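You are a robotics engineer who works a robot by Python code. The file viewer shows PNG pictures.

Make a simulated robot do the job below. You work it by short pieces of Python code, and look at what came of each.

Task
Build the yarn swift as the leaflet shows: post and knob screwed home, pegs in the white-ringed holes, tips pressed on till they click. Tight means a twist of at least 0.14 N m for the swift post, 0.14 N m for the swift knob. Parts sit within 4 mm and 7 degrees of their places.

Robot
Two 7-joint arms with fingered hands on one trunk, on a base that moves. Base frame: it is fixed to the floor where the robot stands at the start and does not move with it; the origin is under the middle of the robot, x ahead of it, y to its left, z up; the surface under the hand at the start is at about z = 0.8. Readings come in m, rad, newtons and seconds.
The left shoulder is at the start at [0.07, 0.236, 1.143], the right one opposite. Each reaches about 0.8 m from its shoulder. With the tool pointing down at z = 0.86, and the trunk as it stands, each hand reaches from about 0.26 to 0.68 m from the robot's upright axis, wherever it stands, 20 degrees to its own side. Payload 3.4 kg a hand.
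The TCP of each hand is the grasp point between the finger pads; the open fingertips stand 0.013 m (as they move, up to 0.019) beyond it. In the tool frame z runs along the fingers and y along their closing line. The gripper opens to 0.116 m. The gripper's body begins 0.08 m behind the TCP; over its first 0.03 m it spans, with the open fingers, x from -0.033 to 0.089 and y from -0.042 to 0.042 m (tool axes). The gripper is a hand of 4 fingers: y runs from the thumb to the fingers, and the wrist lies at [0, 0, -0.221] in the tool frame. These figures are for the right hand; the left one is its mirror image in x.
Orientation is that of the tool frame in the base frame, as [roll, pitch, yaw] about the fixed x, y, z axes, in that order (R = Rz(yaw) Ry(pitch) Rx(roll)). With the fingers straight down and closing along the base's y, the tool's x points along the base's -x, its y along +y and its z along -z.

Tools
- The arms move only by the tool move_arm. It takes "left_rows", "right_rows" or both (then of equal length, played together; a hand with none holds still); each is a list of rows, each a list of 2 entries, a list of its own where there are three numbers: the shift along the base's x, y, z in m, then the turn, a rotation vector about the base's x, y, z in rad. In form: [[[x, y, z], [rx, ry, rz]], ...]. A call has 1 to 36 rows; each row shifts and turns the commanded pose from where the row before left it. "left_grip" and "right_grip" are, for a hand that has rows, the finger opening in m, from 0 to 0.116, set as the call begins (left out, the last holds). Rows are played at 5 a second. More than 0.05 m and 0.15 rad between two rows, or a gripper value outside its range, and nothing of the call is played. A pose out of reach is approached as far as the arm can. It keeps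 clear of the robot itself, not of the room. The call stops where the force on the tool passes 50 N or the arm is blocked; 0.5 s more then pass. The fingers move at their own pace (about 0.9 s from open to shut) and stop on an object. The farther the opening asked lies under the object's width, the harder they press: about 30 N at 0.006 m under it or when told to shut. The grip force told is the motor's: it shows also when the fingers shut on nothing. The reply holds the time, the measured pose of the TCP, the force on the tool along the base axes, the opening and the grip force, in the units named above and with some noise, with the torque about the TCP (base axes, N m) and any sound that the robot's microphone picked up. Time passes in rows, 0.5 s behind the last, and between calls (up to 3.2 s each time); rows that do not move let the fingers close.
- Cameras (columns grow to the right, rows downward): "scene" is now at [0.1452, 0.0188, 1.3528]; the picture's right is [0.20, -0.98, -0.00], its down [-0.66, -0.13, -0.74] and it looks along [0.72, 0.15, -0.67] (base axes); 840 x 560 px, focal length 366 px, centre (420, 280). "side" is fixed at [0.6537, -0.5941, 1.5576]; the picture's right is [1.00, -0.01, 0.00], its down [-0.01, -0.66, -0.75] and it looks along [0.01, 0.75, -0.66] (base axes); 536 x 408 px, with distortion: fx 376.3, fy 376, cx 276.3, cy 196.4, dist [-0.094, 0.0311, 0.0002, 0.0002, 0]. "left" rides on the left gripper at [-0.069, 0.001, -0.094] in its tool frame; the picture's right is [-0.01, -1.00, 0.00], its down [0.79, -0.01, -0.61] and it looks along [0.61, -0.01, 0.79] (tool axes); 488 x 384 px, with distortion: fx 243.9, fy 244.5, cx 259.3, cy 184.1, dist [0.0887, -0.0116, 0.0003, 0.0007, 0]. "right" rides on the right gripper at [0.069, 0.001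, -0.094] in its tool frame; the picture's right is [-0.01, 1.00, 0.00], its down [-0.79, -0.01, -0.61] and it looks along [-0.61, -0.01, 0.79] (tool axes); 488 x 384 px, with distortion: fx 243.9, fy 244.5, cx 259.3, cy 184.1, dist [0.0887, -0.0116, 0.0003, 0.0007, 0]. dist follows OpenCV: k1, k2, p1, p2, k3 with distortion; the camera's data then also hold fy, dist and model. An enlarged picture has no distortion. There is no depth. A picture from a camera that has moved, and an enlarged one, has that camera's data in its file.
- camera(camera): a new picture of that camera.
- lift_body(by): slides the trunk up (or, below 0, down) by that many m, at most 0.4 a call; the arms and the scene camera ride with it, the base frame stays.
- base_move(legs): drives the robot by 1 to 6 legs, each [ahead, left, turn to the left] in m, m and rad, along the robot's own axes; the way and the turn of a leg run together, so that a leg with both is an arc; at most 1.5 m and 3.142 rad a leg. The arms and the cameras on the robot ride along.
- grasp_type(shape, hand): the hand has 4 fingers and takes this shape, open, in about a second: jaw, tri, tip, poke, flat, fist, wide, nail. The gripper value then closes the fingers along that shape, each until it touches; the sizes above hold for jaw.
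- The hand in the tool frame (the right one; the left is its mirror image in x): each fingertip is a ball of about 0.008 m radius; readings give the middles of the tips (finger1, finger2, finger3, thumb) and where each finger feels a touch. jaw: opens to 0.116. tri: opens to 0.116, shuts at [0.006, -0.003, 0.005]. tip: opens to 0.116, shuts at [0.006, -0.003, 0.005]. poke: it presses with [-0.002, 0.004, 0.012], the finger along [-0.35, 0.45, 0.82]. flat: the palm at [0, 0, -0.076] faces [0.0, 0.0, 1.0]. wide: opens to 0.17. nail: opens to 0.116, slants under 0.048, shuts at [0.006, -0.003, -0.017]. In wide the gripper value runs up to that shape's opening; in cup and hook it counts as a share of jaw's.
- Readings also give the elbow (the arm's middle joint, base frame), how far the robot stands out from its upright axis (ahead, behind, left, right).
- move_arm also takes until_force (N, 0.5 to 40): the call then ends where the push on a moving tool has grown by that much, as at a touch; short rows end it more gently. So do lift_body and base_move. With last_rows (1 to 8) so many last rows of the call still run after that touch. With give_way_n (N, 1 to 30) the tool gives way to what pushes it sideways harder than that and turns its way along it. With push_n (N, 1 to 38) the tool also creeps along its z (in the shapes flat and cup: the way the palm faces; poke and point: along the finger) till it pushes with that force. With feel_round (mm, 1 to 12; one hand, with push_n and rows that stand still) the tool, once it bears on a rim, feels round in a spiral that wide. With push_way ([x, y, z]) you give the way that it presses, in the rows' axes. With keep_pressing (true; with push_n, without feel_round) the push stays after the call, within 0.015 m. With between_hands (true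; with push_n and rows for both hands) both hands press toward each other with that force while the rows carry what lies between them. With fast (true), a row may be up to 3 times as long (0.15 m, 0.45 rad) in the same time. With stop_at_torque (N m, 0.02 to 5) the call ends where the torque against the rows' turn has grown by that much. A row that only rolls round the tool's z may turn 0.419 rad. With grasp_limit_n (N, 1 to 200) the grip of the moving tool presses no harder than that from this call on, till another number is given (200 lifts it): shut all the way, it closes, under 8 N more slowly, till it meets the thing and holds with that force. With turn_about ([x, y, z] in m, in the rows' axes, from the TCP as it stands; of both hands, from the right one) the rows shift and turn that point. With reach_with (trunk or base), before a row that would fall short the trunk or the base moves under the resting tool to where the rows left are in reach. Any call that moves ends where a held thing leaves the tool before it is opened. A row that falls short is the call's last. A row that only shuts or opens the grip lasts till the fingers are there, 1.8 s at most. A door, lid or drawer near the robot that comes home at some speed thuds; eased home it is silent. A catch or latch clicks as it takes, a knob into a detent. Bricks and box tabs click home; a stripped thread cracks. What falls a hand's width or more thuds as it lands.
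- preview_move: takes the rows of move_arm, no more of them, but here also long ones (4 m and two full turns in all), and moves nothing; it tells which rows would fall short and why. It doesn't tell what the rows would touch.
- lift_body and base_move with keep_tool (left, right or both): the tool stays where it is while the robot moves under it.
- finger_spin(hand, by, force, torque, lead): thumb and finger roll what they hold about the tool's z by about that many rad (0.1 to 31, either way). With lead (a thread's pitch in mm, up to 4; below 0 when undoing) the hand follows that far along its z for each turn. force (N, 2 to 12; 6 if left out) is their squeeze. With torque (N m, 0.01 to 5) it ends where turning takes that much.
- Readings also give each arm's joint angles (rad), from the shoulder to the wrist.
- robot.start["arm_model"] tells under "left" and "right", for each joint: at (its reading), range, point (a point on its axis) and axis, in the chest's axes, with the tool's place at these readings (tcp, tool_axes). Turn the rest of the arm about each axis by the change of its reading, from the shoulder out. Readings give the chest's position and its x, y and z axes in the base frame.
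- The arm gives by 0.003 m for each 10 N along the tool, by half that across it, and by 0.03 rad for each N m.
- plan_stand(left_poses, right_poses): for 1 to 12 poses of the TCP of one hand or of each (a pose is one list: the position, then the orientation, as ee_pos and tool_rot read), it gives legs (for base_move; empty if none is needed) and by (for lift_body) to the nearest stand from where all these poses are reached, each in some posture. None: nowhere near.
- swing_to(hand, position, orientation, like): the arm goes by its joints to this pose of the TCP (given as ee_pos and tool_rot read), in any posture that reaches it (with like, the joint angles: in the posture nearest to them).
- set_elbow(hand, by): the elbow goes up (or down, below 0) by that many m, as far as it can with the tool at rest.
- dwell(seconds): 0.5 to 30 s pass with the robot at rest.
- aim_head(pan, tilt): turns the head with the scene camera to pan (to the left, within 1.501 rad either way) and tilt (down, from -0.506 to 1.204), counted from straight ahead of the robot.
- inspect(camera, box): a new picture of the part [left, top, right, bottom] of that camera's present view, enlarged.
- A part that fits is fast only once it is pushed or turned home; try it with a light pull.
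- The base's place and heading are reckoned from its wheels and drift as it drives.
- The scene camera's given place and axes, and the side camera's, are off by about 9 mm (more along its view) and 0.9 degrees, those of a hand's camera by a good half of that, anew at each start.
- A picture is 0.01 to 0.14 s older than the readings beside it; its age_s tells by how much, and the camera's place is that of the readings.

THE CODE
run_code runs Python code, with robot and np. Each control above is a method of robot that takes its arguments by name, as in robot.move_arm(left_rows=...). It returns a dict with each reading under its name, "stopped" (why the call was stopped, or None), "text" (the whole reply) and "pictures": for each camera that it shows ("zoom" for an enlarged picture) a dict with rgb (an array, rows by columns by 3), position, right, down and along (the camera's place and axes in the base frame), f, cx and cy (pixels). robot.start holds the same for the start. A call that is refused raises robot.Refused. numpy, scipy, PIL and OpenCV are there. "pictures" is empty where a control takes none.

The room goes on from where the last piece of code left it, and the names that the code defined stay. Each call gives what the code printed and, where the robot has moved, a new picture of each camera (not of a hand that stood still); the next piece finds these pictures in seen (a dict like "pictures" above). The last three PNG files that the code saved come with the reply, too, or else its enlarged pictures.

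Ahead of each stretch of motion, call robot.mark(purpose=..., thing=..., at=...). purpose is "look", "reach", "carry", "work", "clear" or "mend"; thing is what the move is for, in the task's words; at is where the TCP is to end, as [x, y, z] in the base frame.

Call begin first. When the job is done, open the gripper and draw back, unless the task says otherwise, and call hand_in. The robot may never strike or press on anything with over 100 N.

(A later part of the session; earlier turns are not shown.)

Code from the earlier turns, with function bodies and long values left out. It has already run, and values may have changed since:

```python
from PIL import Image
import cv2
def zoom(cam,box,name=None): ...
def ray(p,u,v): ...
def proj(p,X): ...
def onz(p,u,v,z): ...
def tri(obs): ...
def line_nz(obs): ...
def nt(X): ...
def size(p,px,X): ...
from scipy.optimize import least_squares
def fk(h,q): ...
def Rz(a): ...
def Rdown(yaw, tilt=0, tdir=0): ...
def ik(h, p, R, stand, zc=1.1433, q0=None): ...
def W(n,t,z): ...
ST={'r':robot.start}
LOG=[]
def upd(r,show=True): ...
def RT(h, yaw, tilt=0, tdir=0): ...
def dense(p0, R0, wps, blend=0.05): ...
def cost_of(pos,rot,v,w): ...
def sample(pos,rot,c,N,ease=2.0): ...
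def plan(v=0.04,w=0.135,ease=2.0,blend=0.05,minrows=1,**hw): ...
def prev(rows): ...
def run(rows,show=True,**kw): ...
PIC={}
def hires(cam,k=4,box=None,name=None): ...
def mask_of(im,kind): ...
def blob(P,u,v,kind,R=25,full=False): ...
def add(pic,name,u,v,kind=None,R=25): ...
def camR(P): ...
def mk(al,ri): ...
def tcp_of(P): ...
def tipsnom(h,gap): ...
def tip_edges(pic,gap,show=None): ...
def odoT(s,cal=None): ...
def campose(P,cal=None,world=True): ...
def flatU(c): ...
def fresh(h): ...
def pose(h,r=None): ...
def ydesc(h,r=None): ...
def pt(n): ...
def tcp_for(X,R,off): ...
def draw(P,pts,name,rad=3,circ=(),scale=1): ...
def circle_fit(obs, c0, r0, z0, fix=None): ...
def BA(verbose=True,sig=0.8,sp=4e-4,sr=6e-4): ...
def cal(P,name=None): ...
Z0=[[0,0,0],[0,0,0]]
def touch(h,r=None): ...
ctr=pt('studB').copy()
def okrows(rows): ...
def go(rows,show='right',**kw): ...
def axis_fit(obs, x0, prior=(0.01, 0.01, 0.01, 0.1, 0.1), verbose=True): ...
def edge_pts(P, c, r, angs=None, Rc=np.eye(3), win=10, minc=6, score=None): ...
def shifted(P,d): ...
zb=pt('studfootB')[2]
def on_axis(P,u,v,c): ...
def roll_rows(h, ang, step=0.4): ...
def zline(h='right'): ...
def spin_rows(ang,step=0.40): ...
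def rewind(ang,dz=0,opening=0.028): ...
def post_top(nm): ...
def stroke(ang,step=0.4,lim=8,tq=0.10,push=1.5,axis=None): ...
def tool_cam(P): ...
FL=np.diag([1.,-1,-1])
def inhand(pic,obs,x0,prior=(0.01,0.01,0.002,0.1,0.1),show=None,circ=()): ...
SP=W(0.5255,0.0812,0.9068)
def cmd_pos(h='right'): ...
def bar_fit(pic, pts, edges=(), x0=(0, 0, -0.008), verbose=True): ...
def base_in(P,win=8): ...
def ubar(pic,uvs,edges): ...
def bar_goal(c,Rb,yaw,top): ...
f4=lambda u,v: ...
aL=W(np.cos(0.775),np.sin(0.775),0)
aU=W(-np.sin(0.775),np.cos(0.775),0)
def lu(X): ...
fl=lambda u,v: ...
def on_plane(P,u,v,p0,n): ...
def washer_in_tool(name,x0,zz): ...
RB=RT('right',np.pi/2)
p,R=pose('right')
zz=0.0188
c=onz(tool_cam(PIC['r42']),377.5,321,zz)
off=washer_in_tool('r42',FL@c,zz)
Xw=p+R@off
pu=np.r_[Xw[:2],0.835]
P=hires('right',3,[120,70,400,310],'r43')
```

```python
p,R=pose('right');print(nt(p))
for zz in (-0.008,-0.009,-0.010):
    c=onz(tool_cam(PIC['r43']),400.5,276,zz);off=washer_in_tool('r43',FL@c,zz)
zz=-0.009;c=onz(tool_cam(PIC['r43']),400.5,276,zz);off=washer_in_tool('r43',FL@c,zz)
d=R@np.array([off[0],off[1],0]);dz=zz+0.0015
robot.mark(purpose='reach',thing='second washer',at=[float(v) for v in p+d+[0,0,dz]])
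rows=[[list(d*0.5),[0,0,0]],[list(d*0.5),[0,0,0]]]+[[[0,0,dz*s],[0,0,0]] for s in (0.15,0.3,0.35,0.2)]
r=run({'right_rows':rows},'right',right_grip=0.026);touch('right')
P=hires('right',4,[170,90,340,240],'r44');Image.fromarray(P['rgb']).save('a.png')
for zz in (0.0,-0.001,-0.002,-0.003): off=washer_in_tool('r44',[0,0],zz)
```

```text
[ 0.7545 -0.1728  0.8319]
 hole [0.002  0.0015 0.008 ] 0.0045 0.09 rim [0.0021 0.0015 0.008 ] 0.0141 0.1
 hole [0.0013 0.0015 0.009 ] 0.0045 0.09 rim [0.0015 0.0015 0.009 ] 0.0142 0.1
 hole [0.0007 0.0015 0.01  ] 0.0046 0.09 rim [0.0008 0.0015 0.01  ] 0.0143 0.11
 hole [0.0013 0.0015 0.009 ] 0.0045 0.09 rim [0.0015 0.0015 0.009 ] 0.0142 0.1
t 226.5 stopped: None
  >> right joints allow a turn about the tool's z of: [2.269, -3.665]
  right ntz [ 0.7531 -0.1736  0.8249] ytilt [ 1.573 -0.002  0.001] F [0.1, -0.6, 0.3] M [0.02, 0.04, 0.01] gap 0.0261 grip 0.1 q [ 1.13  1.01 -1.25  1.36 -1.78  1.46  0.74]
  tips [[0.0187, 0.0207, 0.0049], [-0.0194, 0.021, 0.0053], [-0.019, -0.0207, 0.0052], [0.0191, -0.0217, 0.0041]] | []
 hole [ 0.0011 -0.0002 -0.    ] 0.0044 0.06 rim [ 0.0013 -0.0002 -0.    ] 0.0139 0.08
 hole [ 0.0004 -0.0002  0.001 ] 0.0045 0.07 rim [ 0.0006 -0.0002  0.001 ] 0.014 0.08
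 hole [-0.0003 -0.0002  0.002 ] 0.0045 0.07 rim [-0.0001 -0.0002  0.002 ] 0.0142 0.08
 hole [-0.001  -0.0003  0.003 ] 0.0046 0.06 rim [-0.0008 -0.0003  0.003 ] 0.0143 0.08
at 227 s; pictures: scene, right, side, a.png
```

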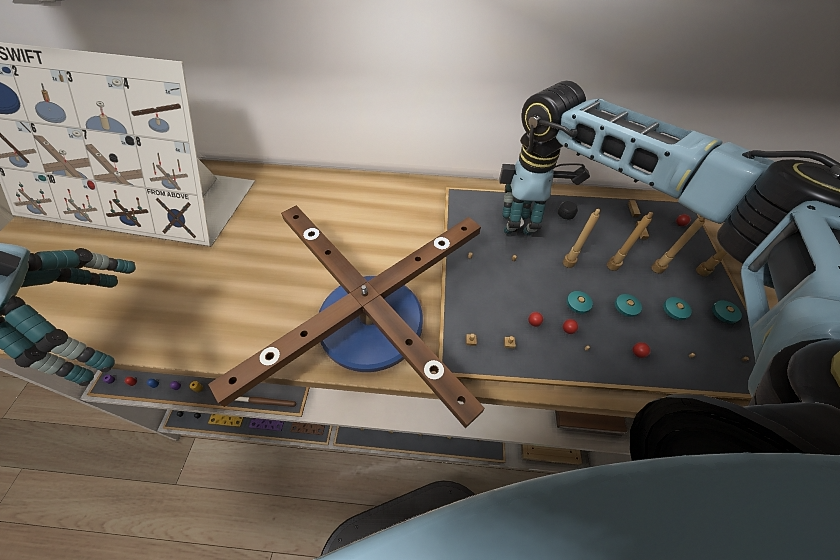

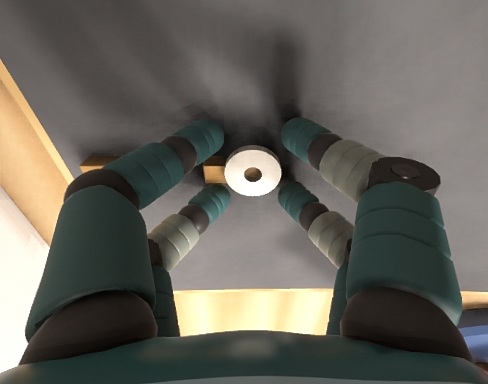

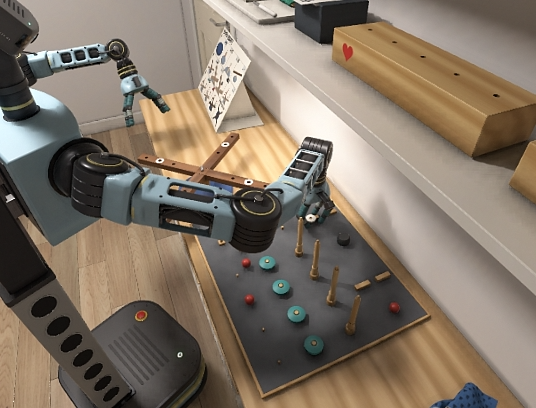

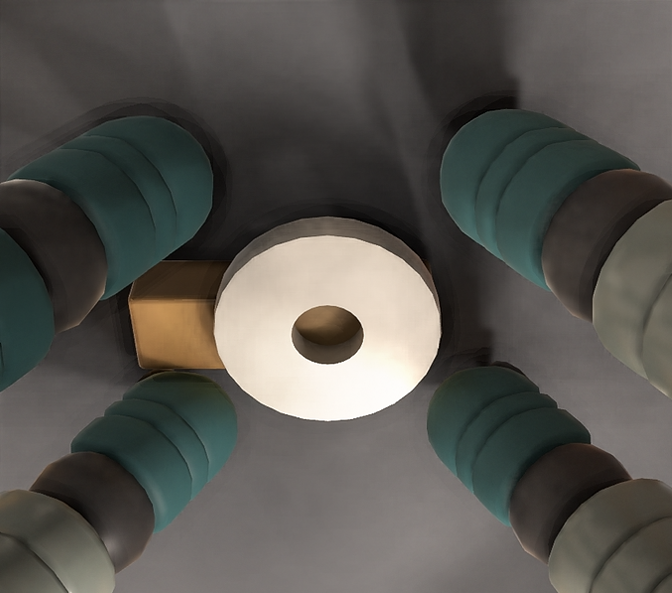

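```python
r=run({'right_rows':[Z0]*5},'right',right_grip=0.0,grasp_limit_n=5);touch('right')
if not r['stopped']:
    robot.mark(purpose='carry',thing='second washer',at=[float(v) for v in W(SP[0],SP[1],0.905)])
    p,R=pose('right')
    r=go(plan(v=0.018,right=[(p+[0,0,0.03],R,0.015),(W(0.745,-0.160,0.885),RT('right',1.75))]));touch('right')
P=hires('right',4,[170,90,340,240],'r45');Image.fromarray(P['rgb']).save('a.png')
for zz in (-0.001,-0.002,-0.003): off=washer_in_tool('r45',[0,0],zz)
```

```text
t 228.3 stopped: None
  >> right joints allow a turn about the tool's z of: [2.269, -3.665]
  right ntz [ 0.7528 -0.1749  0.8236] ytilt [ 1.573 -0.002  0.001] F [0.6, 0.2, -0.4] M [0.0, 0.01, -0.01] gap 0.0025 grip 5.2 q [ 1.13  1.01 -1.25  1.36 -1.78  1.46  0.74]
  tips [[0.0186, 0.0074, 0.0043], [-0.0191, 0.0061, 0.0027], [-0.0196, -0.0078, 0.0045], [0.0188, -0.0058, 0.0025]] | ['right_mean force: [-0.08, 0.13, 0.08]', 'right_touch: [[0.015, 0.0042, 0.0038], -, [-0.014, -0.004, 0.0036], -]']
rows 6
t 230.0 stopped: None
  >> right joints allow a turn about the tool's z of: [2.269, -3.491]
  right ntz [ 0.7436 -0.1594  0.8839] ytilt [1.75  0.005 0.003] F [0.4, -0.3, 0.1] M [-0.01, 0.01, -0.02] gap 0.0025 grip 4.9 q [ 1.22  1.03 -1.22  1.47 -1.75  1.6   0.64]
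  tips [[0.0186, 0.0074, 0.0043], [-0.0191, 0.0061, 0.0027], [-0.0196, -0.0078, 0.0045], [0.0188, -0.0058, 0.0025]] | ['right_touch: [[0.0154, 0.0043, 0.0043], -, [-0.015, -0.0039, 0.0039], -]']
 hole [0.0008 0.0001 0.001 ] 0.0045 0.07 rim [0.0011 0.0002 0.001 ] 0.0143 0.57
 hole [0.0001 0.0001 0.002 ] 0.0046 0.07 rim [0.0004 0.0002 0.002 ] 0.0144 0.6
 hole [-0.0006  0.0001  0.003 ] 0.0046 0.07 rim [0.     0.0002 0.003 ] 0.0147 0.6
at 230 s; pictures: scene, right, side, a.png
```

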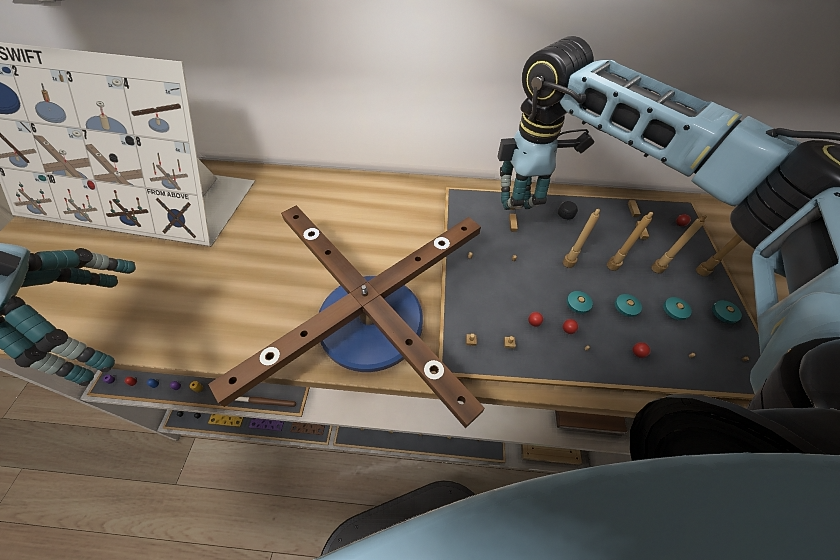

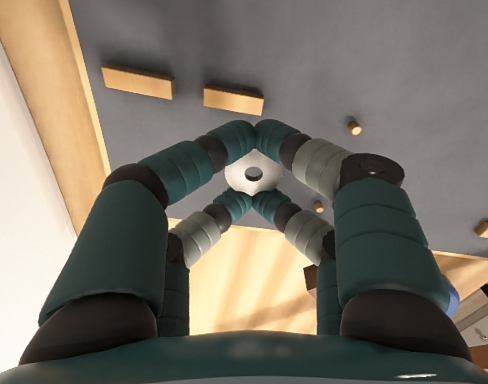

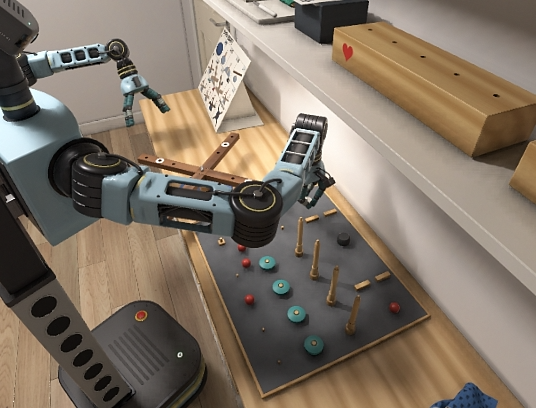

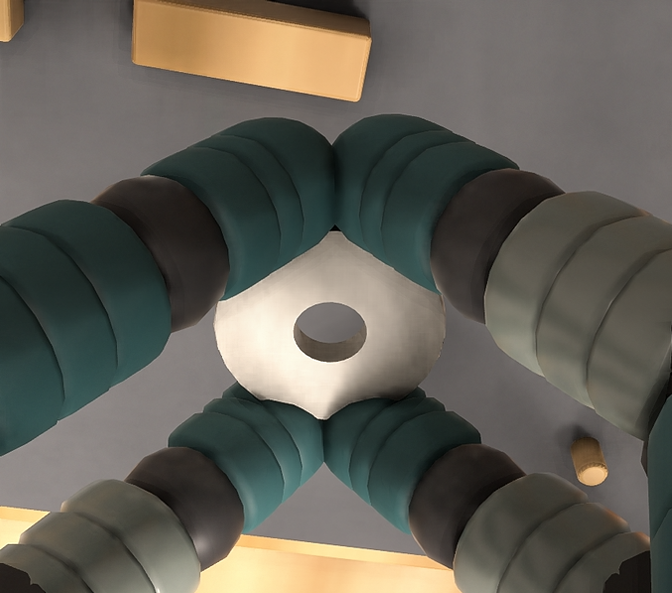

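```python
offW=np.array([0.0007,0.0001,0.005])
RS=RT('right',3.2)
ph=tcp_for(W(SP[0],SP[1],0.9068+0.0045),RS,offW)
p,R=pose('right')
rows=plan(v=0.032,w=0.125,right=[(W(0.715,-0.115,0.938),RT('right',2.05),0.04),(ph+[0,0,0.022]+W(0.008,-0.008,0),RS,0.015),(ph,RS)])
go(rows);touch('right')
P=hires('right',4,[170,90,340,240],'r46');Image.fromarray(P['rgb']).save('a.png')
P=hires('left',6,[215,170,305,250],'l46');Image.fromarray(P['rgb']).save('b.png')
```

```text
rows 20
t 235.4 stopped: None
  >> right joints allow a turn about the tool's z of: [2.967, -2.967]
  right ntz [0.4496 0.284  0.9162] ytilt [-3.084  0.002  0.001] F [-0.8, -0.7, -0.1] M [0.02, 0.01, 0.02] gap 0.0025 grip 5.2 q [ 1.43 -0.3  -1.43  1.03 -1.79  1.66  0.09]
  tips [[0.0186, 0.0074, 0.0043], [-0.0191, 0.0061, 0.0027], [-0.0196, -0.0078, 0.0045], [0.0188, -0.0058, 0.0025]] | ['right_touch: [[0.0157, 0.0037, 0.0036], -, [-0.0147, -0.0039, 0.0036], -]']
at 235 s; pictures: scene, right, side, a.png, b.png
```

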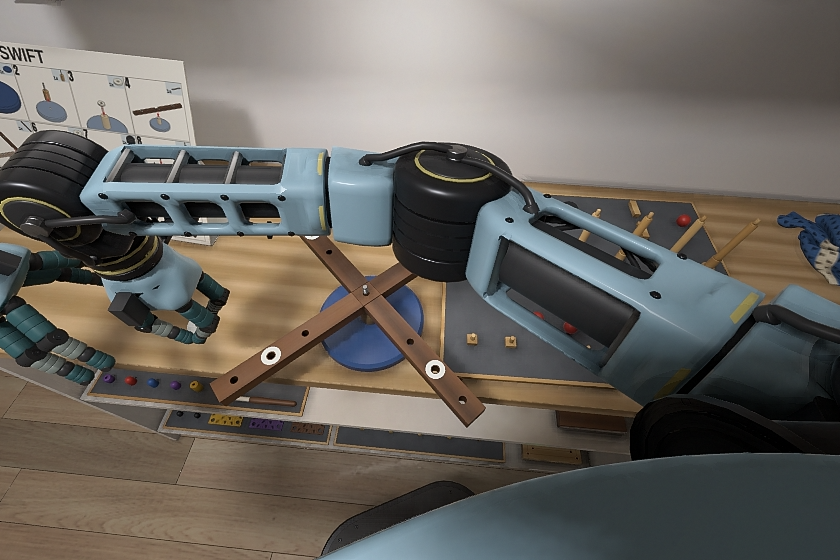

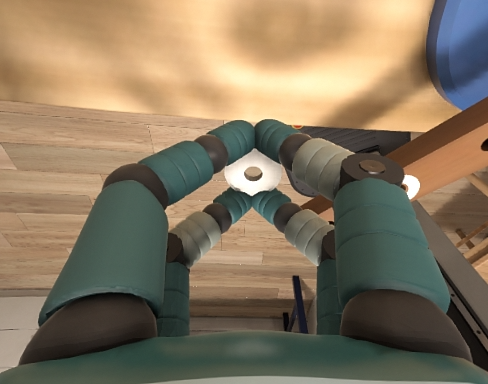

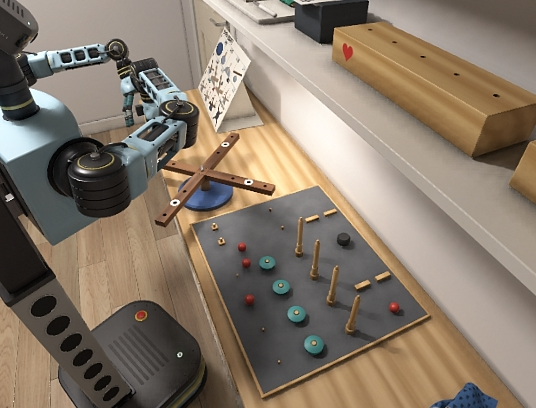

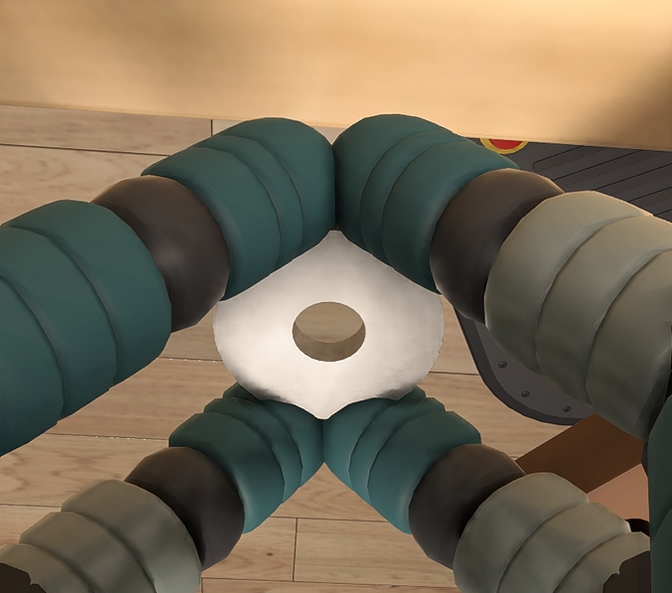

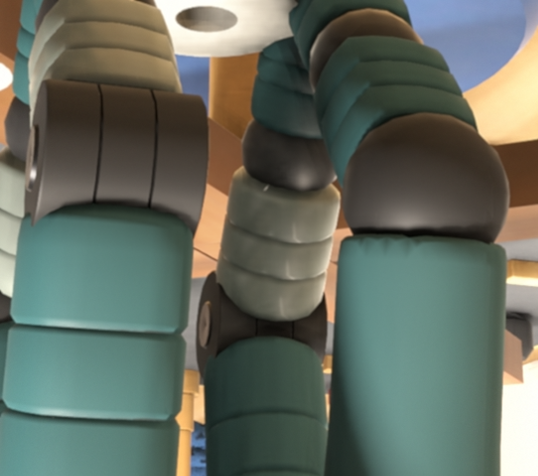

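```python
print(SP,nt(np.r_[SP[:2],0.9]),ctr,zb,aL,aU)
print(nt(pose('left')[0]),ST['r']['left_wrist_force'])
print(LOG[-1]['text'][:50])
```

```text
[0.4501 0.283  0.9068] [0.5255 0.0812 0.9   ] [0.4505 0.2829 0.8328] 0.8217456147451606 [0.3781 0.9257 0.    ] [-0.9257  0.3781  0.    ]
[0.43   0.37   0.9557] [-0.4, 0.5, -0.6]
clock: 235.4
left_ee_pos: [0.2483, 0.5113, 0.9549]
at 235 s; pictures: none, as the robot has not moved
```

```python
ph=tcp_for(SP+[0,0,0.0045],RS,offW);print(nt(ph))
assert np.linalg.norm(nt(ph)[:2]-[0.5255,0.0812])<0.003
p,R=pose('right')
robot.mark(purpose='mend',thing='second washer',at=[float(ph[0]),float(ph[1]),0.905])
u=(p-ph);u[2]=0;u/=np.linalg.norm(u)
rows=plan(v=0.03,right=[(p-u*0.04+[0,0,0.02],RS,0.03),(ph+[0,0,0.020]+u*0.008,RS,0.015),(ph,RS)])
go(rows);touch('right')
P=hires('right',4,[170,90,340,240],'r46');Image.fromarray(P['rgb']).save('a.png')
P=hires('left',6,[215,170,305,250],'l46');Image.fromarray(P['rgb']).save('b.png')
```

```text
[0.5248 0.0813 0.9163]
rows 10
t 237.8 stopped: None
  >> right joints allow a turn about the tool's z of: [2.967, -3.142]
  right ntz [0.5246 0.0813 0.9171] ytilt [-3.084  0.002  0.001] F [0.6, 0.5, 0.3] M [-0.01, 0.01, -0.01] gap 0.0025 grip 5.2 q [ 1.35  0.5  -1.37  1.87 -1.73  1.72  0.13]
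  tips [[0.0186, 0.0074, 0.0043], [-0.0191, 0.0061, 0.0027], [-0.0196, -0.0078, 0.0045], [0.0188, -0.0058, 0.0025]] | ['right_touch: [[0.0152, 0.0034, 0.0046], -, [-0.0151, -0.0042, 0.0045], -]']
at 238 s; pictures: scene, right, side, a.png, b.png
```

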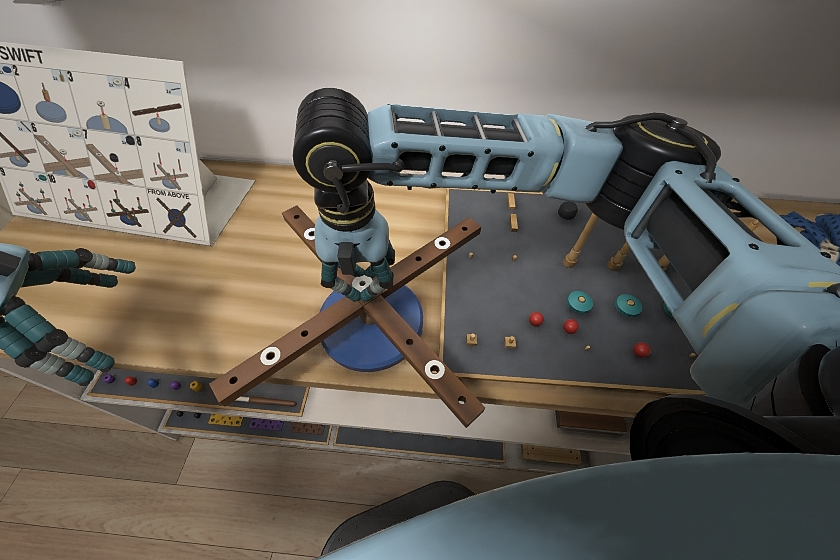

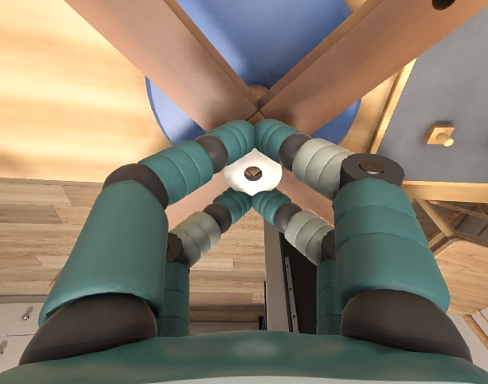

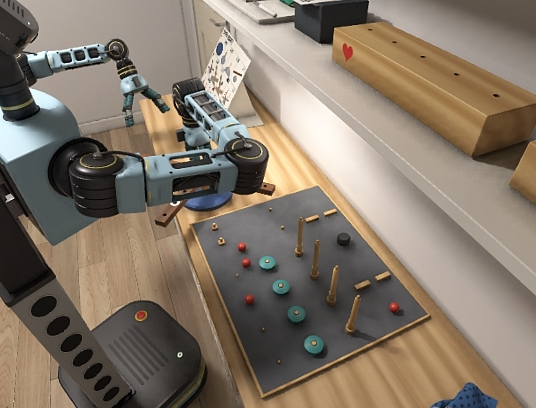

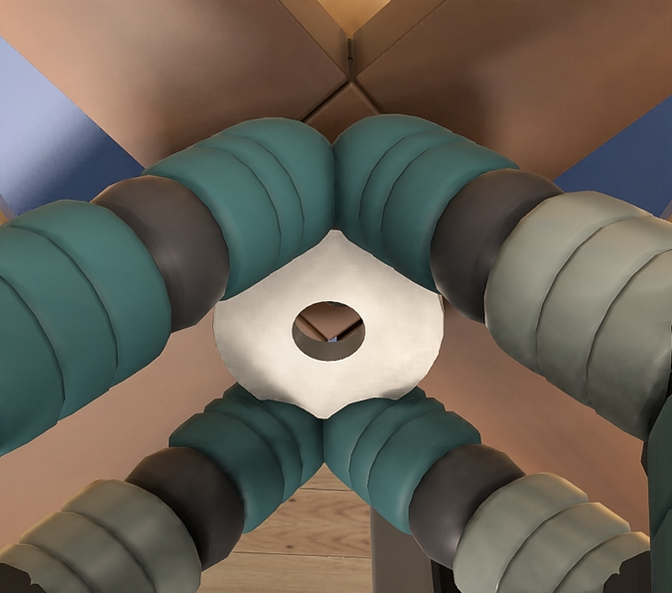

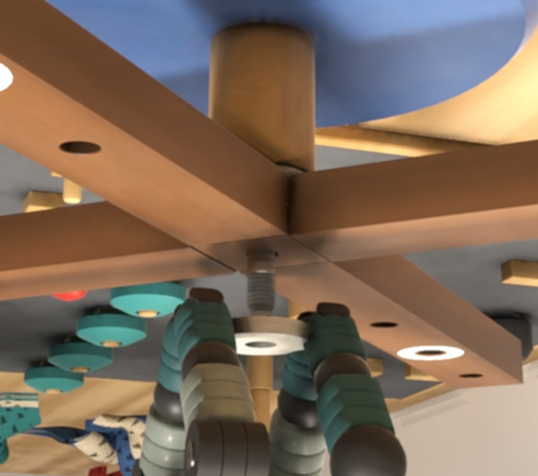

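```python
P=cal('r46');Lp=cal('l46')
a=onz(P,351,80,0.8897);b=onz(P,331,337,0.8897);print(nt(a),nt(b),nt((a+b)/2),np.linalg.norm(a-b))
p,R=tcp_of(PIC['r46'])
T=tool_cam(PIC['r46'])
zz=-0.001;off=washer_in_tool('r46',[0.0008,0],zz)
ta=FL@onz(T,351,80,0.8897-p[2]);tb=FL@onz(T,331,337,0.8897-p[2]);print(ta,tb,(ta+tb)/2)
print('left: spindle',nt(on_axis(Lp,261,308,SP)),'washer hole',nt(on_axis(Lp,260.5,344,SP)))
S=hires('scene',6,[335,262,390,312],'h46');Image.fromarray(S['rgb']).save('a.png')
print(nt(p+R@off))
```

```text
[0.5479 0.0809 0.8897] [0.5061 0.0821 0.8897] [0.527  0.0815 0.8897] 0.041824042783205076
 hole [ 0.001  -0.0001  0.001 ] 0.0045 0.08 rim [ 0.0009 -0.      0.001 ] 0.0141 0.42
[0.0225 0.0033 0.0282] [-0.0192 -0.0003  0.0282] [0.0016 0.0015 0.0282]
left: spindle [0.5268 0.0816 0.9061] washer hole [0.5267 0.0816 0.9164]
[0.5262 0.083  0.9169]
at 238 s; pictures: a.png
```

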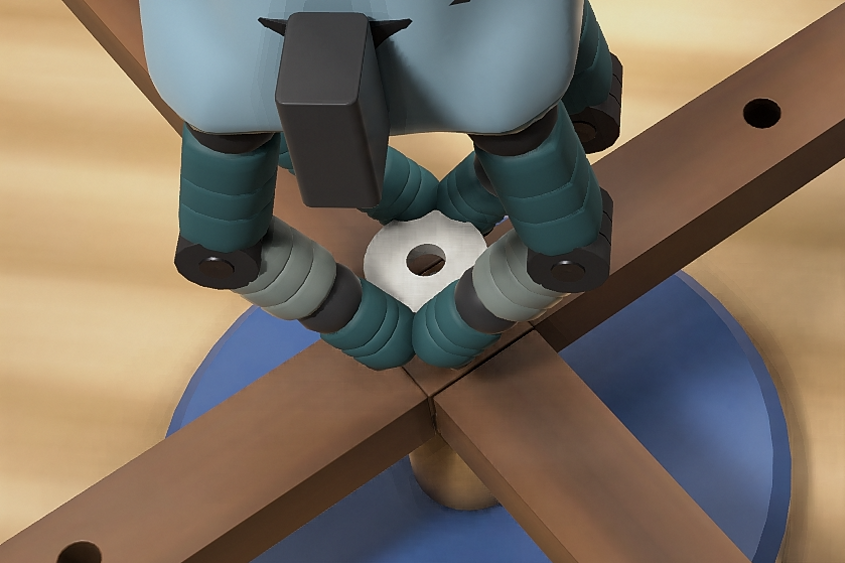

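```python
H=cal('h12');u,v=proj(H,[SP[0],SP[1],0.8897]);print(u,v,H['f'])
u0,v0=int(u)-70,int(v)-70
Image.fromarray(cv2.resize(H['rgb'][v0:v0+140,u0:u0+140],None,fx=6,fy=6,interpolation=cv2.INTER_CUBIC)).save('a.png');print(u0,v0)
```

```text
586.0664538401076 339.47671472382746 1097.4
516 269
at 238 s; pictures: a.png
```

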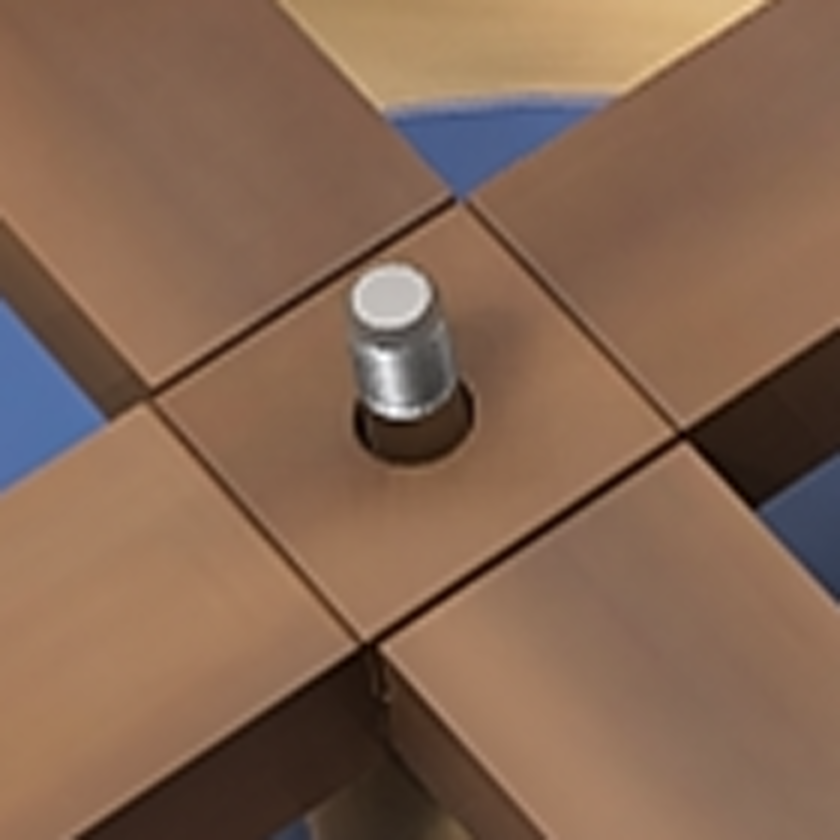

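```python
robot.mark(purpose='carry',thing='second washer',at=[float(SP[0]),float(SP[1]),0.905])
p,R=pose('right')
d=R@np.array([0.0003,0.0015,0])
rows=[[list(d+[0,0,-0.0015]),[0,0,0]],[[0,0,-0.0015],[0,0,0]]]+[[[0,0,-0.0015],[0,0,0]]]*6
r=go({'right_rows':rows},until_force=2.0);touch('right')
P=hires('right',4,[170,90,340,240],'r47');Image.fromarray(P['rgb']).save('a.png')
P=hires('left',6,[215,170,305,250],'l47');Image.fromarray(P['rgb']).save('b.png')
```

```text
rows 8
t 239.7 stopped: stopped in row 7 (right hand): the force on the tool changed by as much as was asked; the commanded pose now lies on the row's line, as far along as the tool got
  >> right joints allow a turn about the tool's z of: [2.967, -3.142] | stopped in row 7 (right hand): the force on the tool changed by as much as was asked; the commanded pose now lies on the row's line, as far along as the tool got
  right ntz [0.5249 0.0791 0.9105] ytilt [-3.084  0.001  0.001] F [1.3, 1.3, -0.5] M [0.02, 0.05, 0.02] gap 0.0024 grip 5.5 q [ 1.34  0.51 -1.38  1.88 -1.74  1.7   0.13]
  tips [[0.0186, 0.0074, 0.0043], [-0.0191, 0.0061, 0.0027], [-0.0196, -0.0078, 0.0045], [0.0188, -0.0058, 0.0025]] | ['right_touch: [[0.0146, 0.0037, 0.0046], -, [-0.0149, -0.004, 0.004], -]']
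at 240 s; pictures: scene, right, side, a.png, b.png
```

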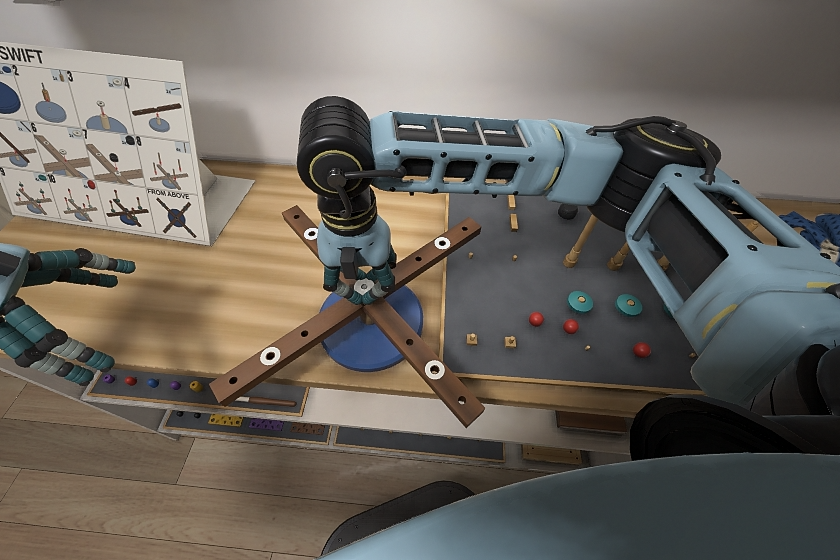

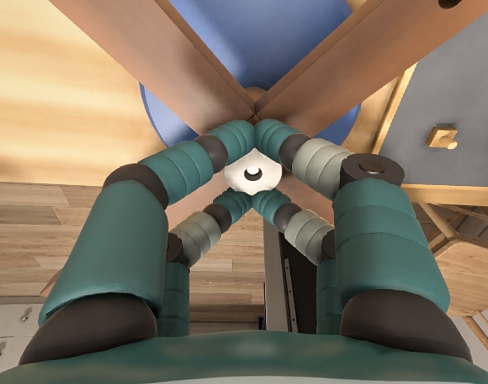

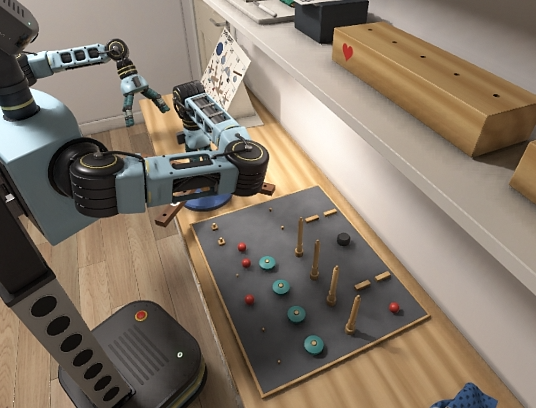

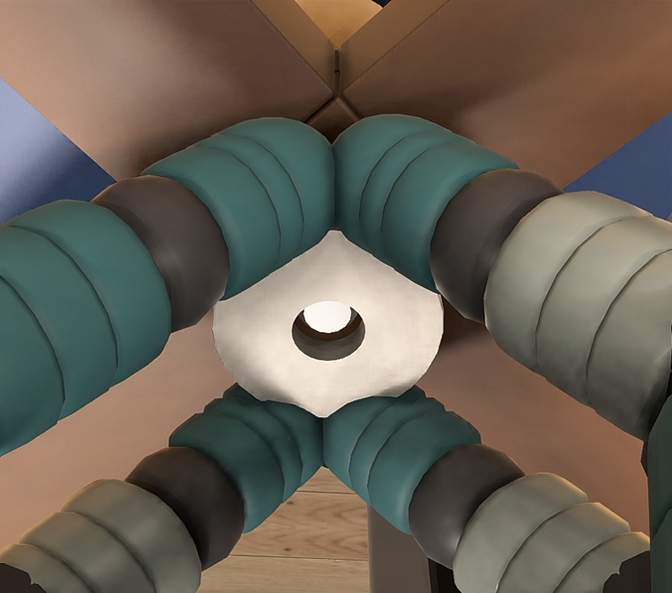

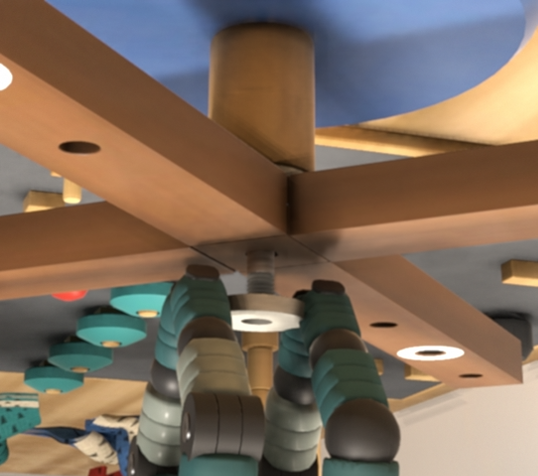

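```python
d=W(0.0008,0.0002,0)
rows=[[list(d+[0,0,-0.0007]),[0,0,0]]]+[[[0,0,-0.0016],[0,0,0]]]*3
r=go({'right_rows':rows},until_force=4.0);touch('right')
P=hires('right',4,[170,90,340,240],'r48');Image.fromarray(P['rgb']).save('a.png')
P=hires('left',6,[215,170,305,250],'l48');Image.fromarray(P['rgb']).save('b.png')
```

```text
rows 4
t 241.0 stopped: None
  >> right joints allow a turn about the tool's z of: [2.967, -3.142]
  right ntz [0.5264 0.0808 0.9058] ytilt [-3.084  0.002  0.001] F [0.0, -0.4, 0.7] M [-0.02, 0.0, -0.01] gap 0.0024 grip 5.3 q [ 1.34  0.51 -1.38  1.87 -1.75  1.7   0.12]
  tips [[0.0186, 0.0074, 0.0043], [-0.0191, 0.0061, 0.0027], [-0.0196, -0.0078, 0.0045], [0.0188, -0.0058, 0.0025]] | ['right_touch: [[0.0148, 0.0038, 0.0036], -, [-0.0149, -0.004, 0.0037], -]']
at 241 s; pictures: scene, right, side, a.png, b.png
```

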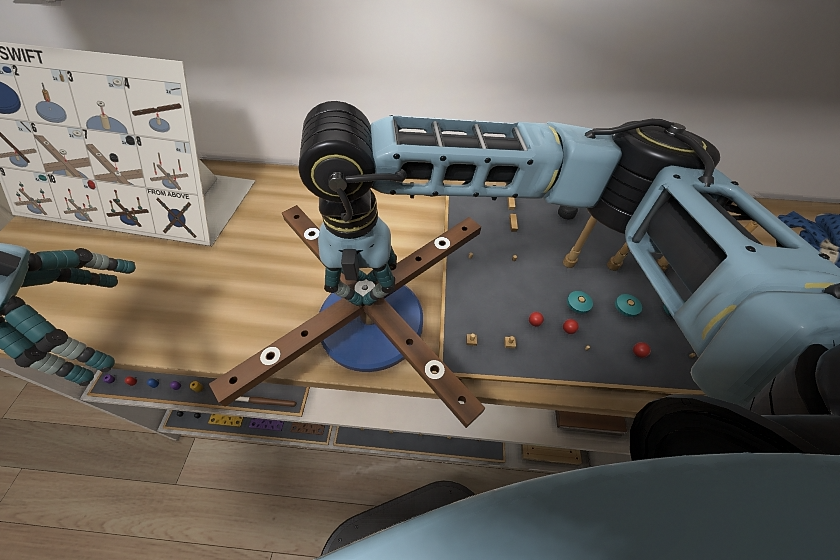

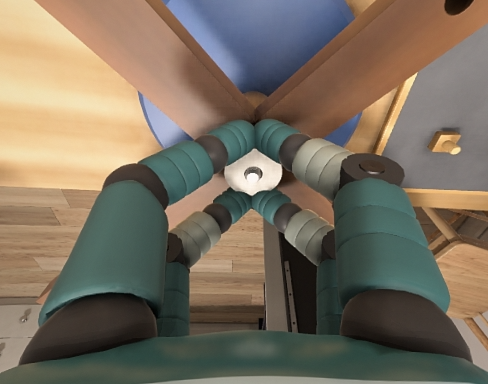

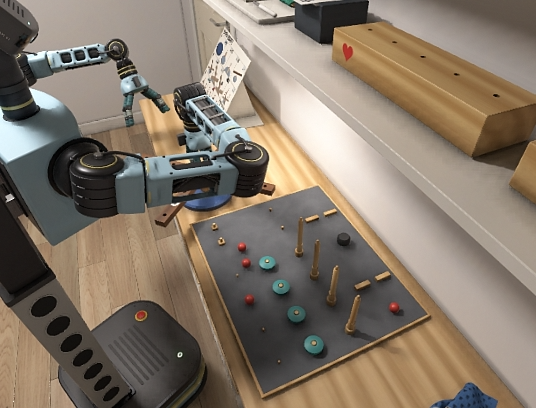

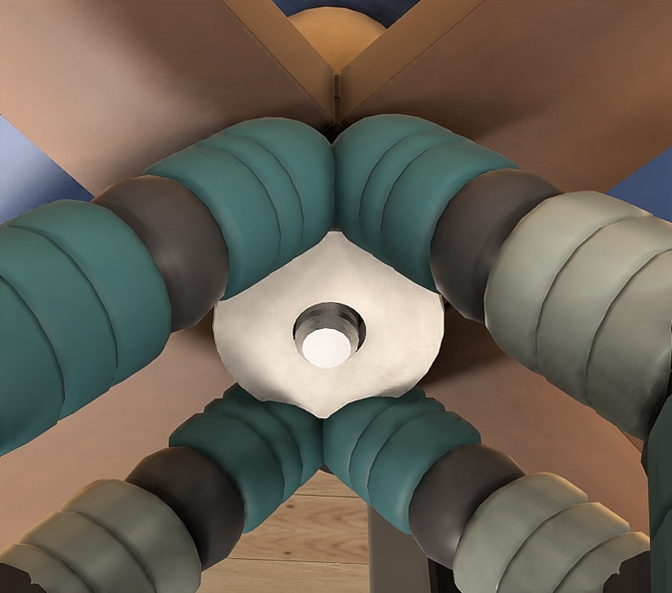

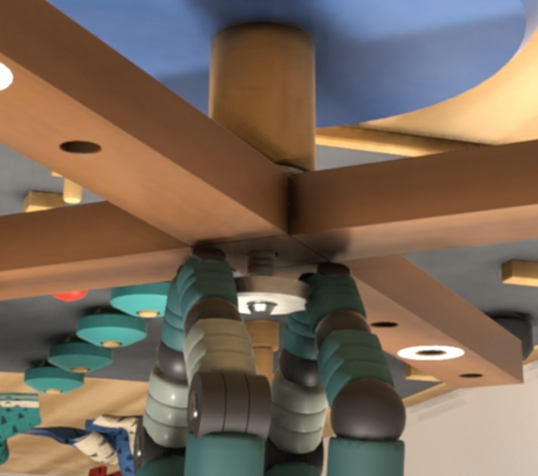

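```python
p,R=pose('right')
robot.mark(purpose='clear',thing='second washer',at=[float(p[0]),float(p[1]),0.935])
r=run({'right_rows':[[[0,0,0.0005],[0,0,0]],[[0,0,0.001],[0,0,0]]]},'right',right_grip=0.044)
L=hires('left',6,[215,170,305,250],'l49');Image.fromarray(L['rgb']).save('b.png')
RK=RT('right',4.6)
pk=W(0.794,-0.2785,0.858)
robot.mark(purpose='reach',thing='swift knob',at=[float(pk[0]),float(pk[1]),0.825])
p,R=pose('right')
rows=plan(v=0.04,w=0.125,right=[(p+[0,0,0.035],R,0.02),(W(0.735,-0.14,0.94),RT('right',4.2),0.06),(pk+W(0,0.005,0.03),RK,0.02),(pk,RK)])
go(rows);touch('right')
P=hires('right',4,[170,50,340,220],'r50');Image.fromarray(P['rgb']).save('a.png')
L=hires('left',6,[215,170,305,250],'l50');Image.fromarray(L['rgb']).save('c.png')
```

```text
t 242.6 stopped: None
  >> right joints allow a turn about the tool's z of: [2.967, -3.142]
  right ntz [0.526  0.0799 0.9075] ytilt [-3.084  0.001  0.001] F [-0.6, 0.4, 0.4] M [-0.01, 0.0, 0.01] gap 0.0433 grip 0.0 q [ 1.34  0.51 -1.38  1.88 -1.75  1.7   0.12]
rows 16
t 247.0 stopped: None
  >> right joints allow a turn about the tool's z of: [5.585, -0.349]
  right ntz [ 0.7927 -0.2758  0.8558] ytilt [-1.682 -0.002 -0.003] F [0.2, -0.5, 0.1] M [-0.01, 0.01, 0.02] gap 0.0433 grip 0.1 q [ 1.24  1.1  -1.3   1.13 -1.7   1.48 -2.6 ]
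  tips [[0.0186, 0.0293, 0.0048], [-0.0191, 0.0305, 0.005], [-0.0187, -0.0303, 0.0052], [0.0191, -0.0302, 0.005]] | []
at 247 s; pictures: scene, right, side, b.png, a.png, c.png
```

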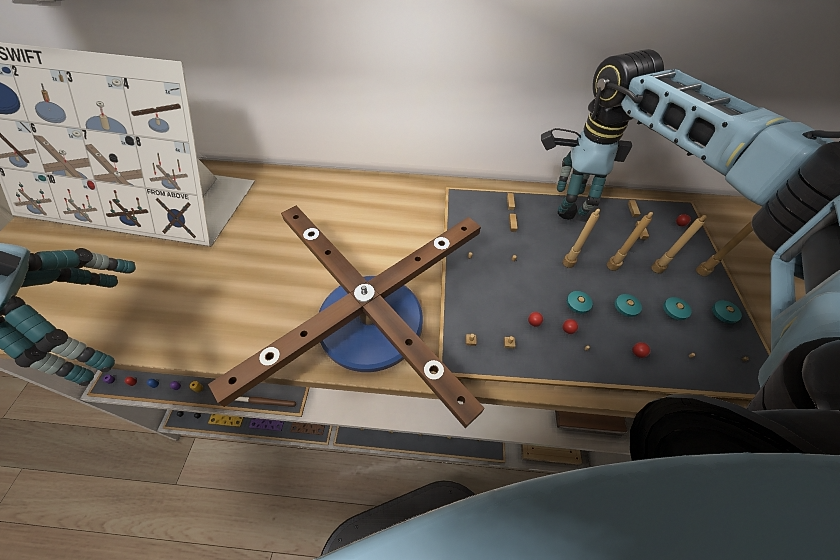

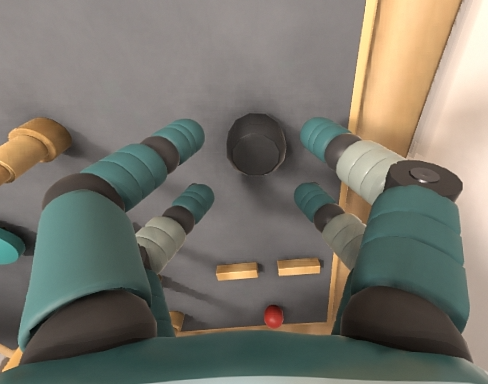

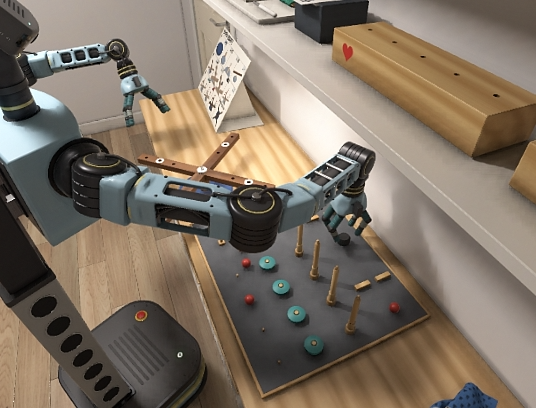

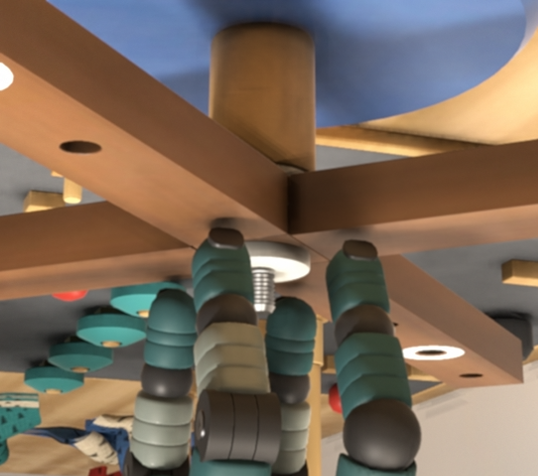

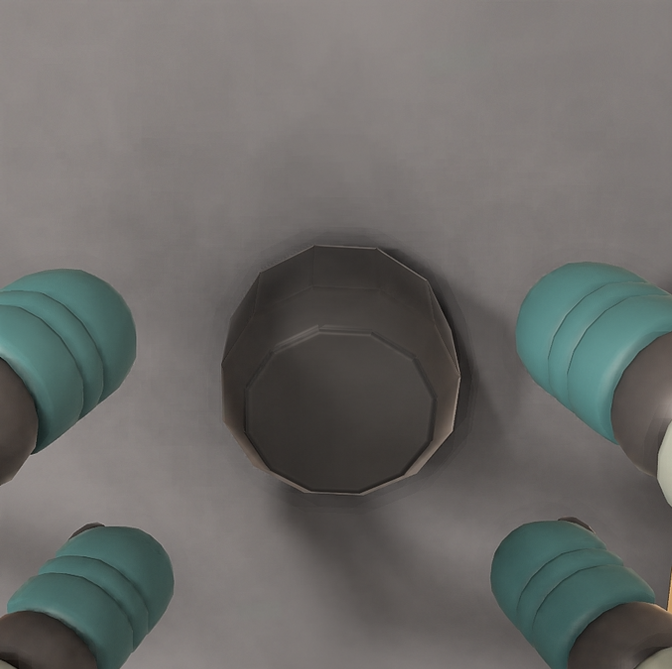

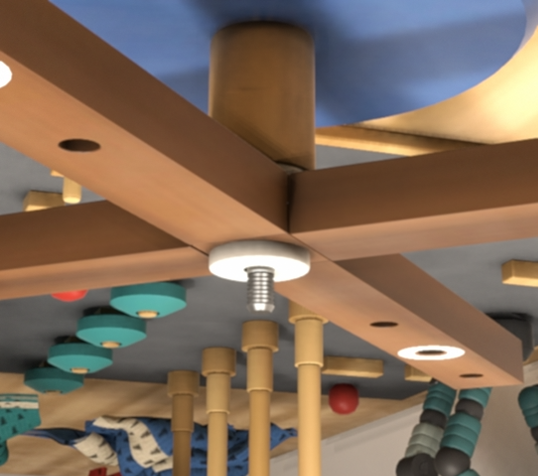

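```python
def knob_fit(pics):
    # pics: list of (P, {ring:[uv..]}); x = cx,cy,phase,zlow,zup,ztop,rb,rt
    def f(x):
        e=[]
        for P,obs in pics:
            for ring,uvs in obs.items():
                z={'low':x[3],'up':x[4],'top':x[5]}[ring];r=x[7] if ring=='top' else x[6]
                a=x[2]+np.arange(12)*np.pi/6;Q=proj(P,np.c_[x[0]+r*np.cos(a),x[1]+r*np.sin(a),z+0*a])
                for uv in uvs:
                    j=np.argmin(np.linalg.norm(Q-uv,axis=1));e+=list(Q[j]-uv)
        return np.r_[e,(x[5]-0.8335)/0.0005]
    best=None
    for ph0 in np.arange(4)*np.pi/24:
        c=W(0.794,-0.2785,0)
        s=least_squares(f,[c[0],c[1],ph0,0.812,0.826,0.8335,0.0185,0.014],x_scale=[1e-3,1e-3,.05]+[1e-3]*5)
        if best is None or s.cost<best.cost: best=s
    return best
P=cal('r50')
s=knob_fit([(P,{'low':[(259,272),(315,246),(378,249),(429,280),(230,320)],'up':[(221,364),(222,420),(460,376),(453,432),(252,316),(313,287),(381,290),(436,324)],'top':[(250,388),(274,346),(320,331),(372,334),(414,358),(433,401),(430,441),(405,475),(360,492),(310,489),(268,466),(246,430)]})])
KN=s.x;print(nt([KN[0],KN[1],0]),KN[2:],np.abs(s.fun).max())
p,R=tcp_of(PIC['r50']);print(nt(p),(np.arctan2(R[1,0],R[0,0])-KN[2])%(np.pi/6))
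```

```text
[ 0.795  -0.2775  0.    ] [0.4806 0.8145 0.829  0.8335 0.0178 0.0137] 4.345668423123243
[ 0.7938 -0.2758  0.8554] 0.33868949471283627
at 247 s; pictures: none, as the robot has not moved
```

```python
RK=RT('right',4.6+0.18)
pk=np.array([KN[0],KN[1],0.8252])
go(plan(v=0.012,right=[(pk+[0,0,0.018],RK,0.008),(pk,RK)]));touch('right')
r=run({'right_rows':[Z0]*5},'right',right_grip=0.0,grasp_limit_n=8);touch('right')
P=hires('right',4,[170,90,340,260],'r51');Image.fromarray(P['rgb']).save('a.png')
```

```text
rows 5
t 248.3 stopped: None
  >> right joints allow a turn about the tool's z of: [5.76, -0.175]
  right ntz [ 0.7951 -0.279   0.8263] ytilt [-1.501 -0.009  0.005] F [0.3, 0.0, 0.5] M [0.02, -0.03, -0.02] gap 0.0433 grip 0.0 q [ 1.2   1.06 -1.31  1.05 -1.69  1.42 -2.82]
  tips [[0.0186, 0.0293, 0.0048], [-0.0191, 0.0305, 0.005], [-0.0187, -0.0303, 0.0052], [0.0191, -0.0302, 0.005]] | []
t 250.7 stopped: None
  >> right joints allow a turn about the tool's z of: [5.76, -0.175]
  right ntz [ 0.7951 -0.279   0.8263] ytilt [-1.501 -0.007  0.006] F [-0.2, 0.4, 0.0] M [0.02, -0.01, 0.01] gap 0.0131 grip 7.7 q [ 1.2   1.06 -1.31  1.05 -1.69  1.42 -2.82]
  tips [[0.0182, 0.014, 0.004], [-0.0191, 0.0111, 0.0042], [-0.0194, -0.0132, 0.0046], [0.0196, -0.0118, 0.0029]] | ['right_mean force: [-0.03, -0.12, 0.04]', 'right_touch: [[0.015, 0.0095, 0.0047], [-0.0144, 0.0099, 0.0041], [-0.0146, -0.0095, 0.0038], [0.0153, -0.0086, 0.0036]]']
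at 251 s; pictures: scene, right, side, a.png
```

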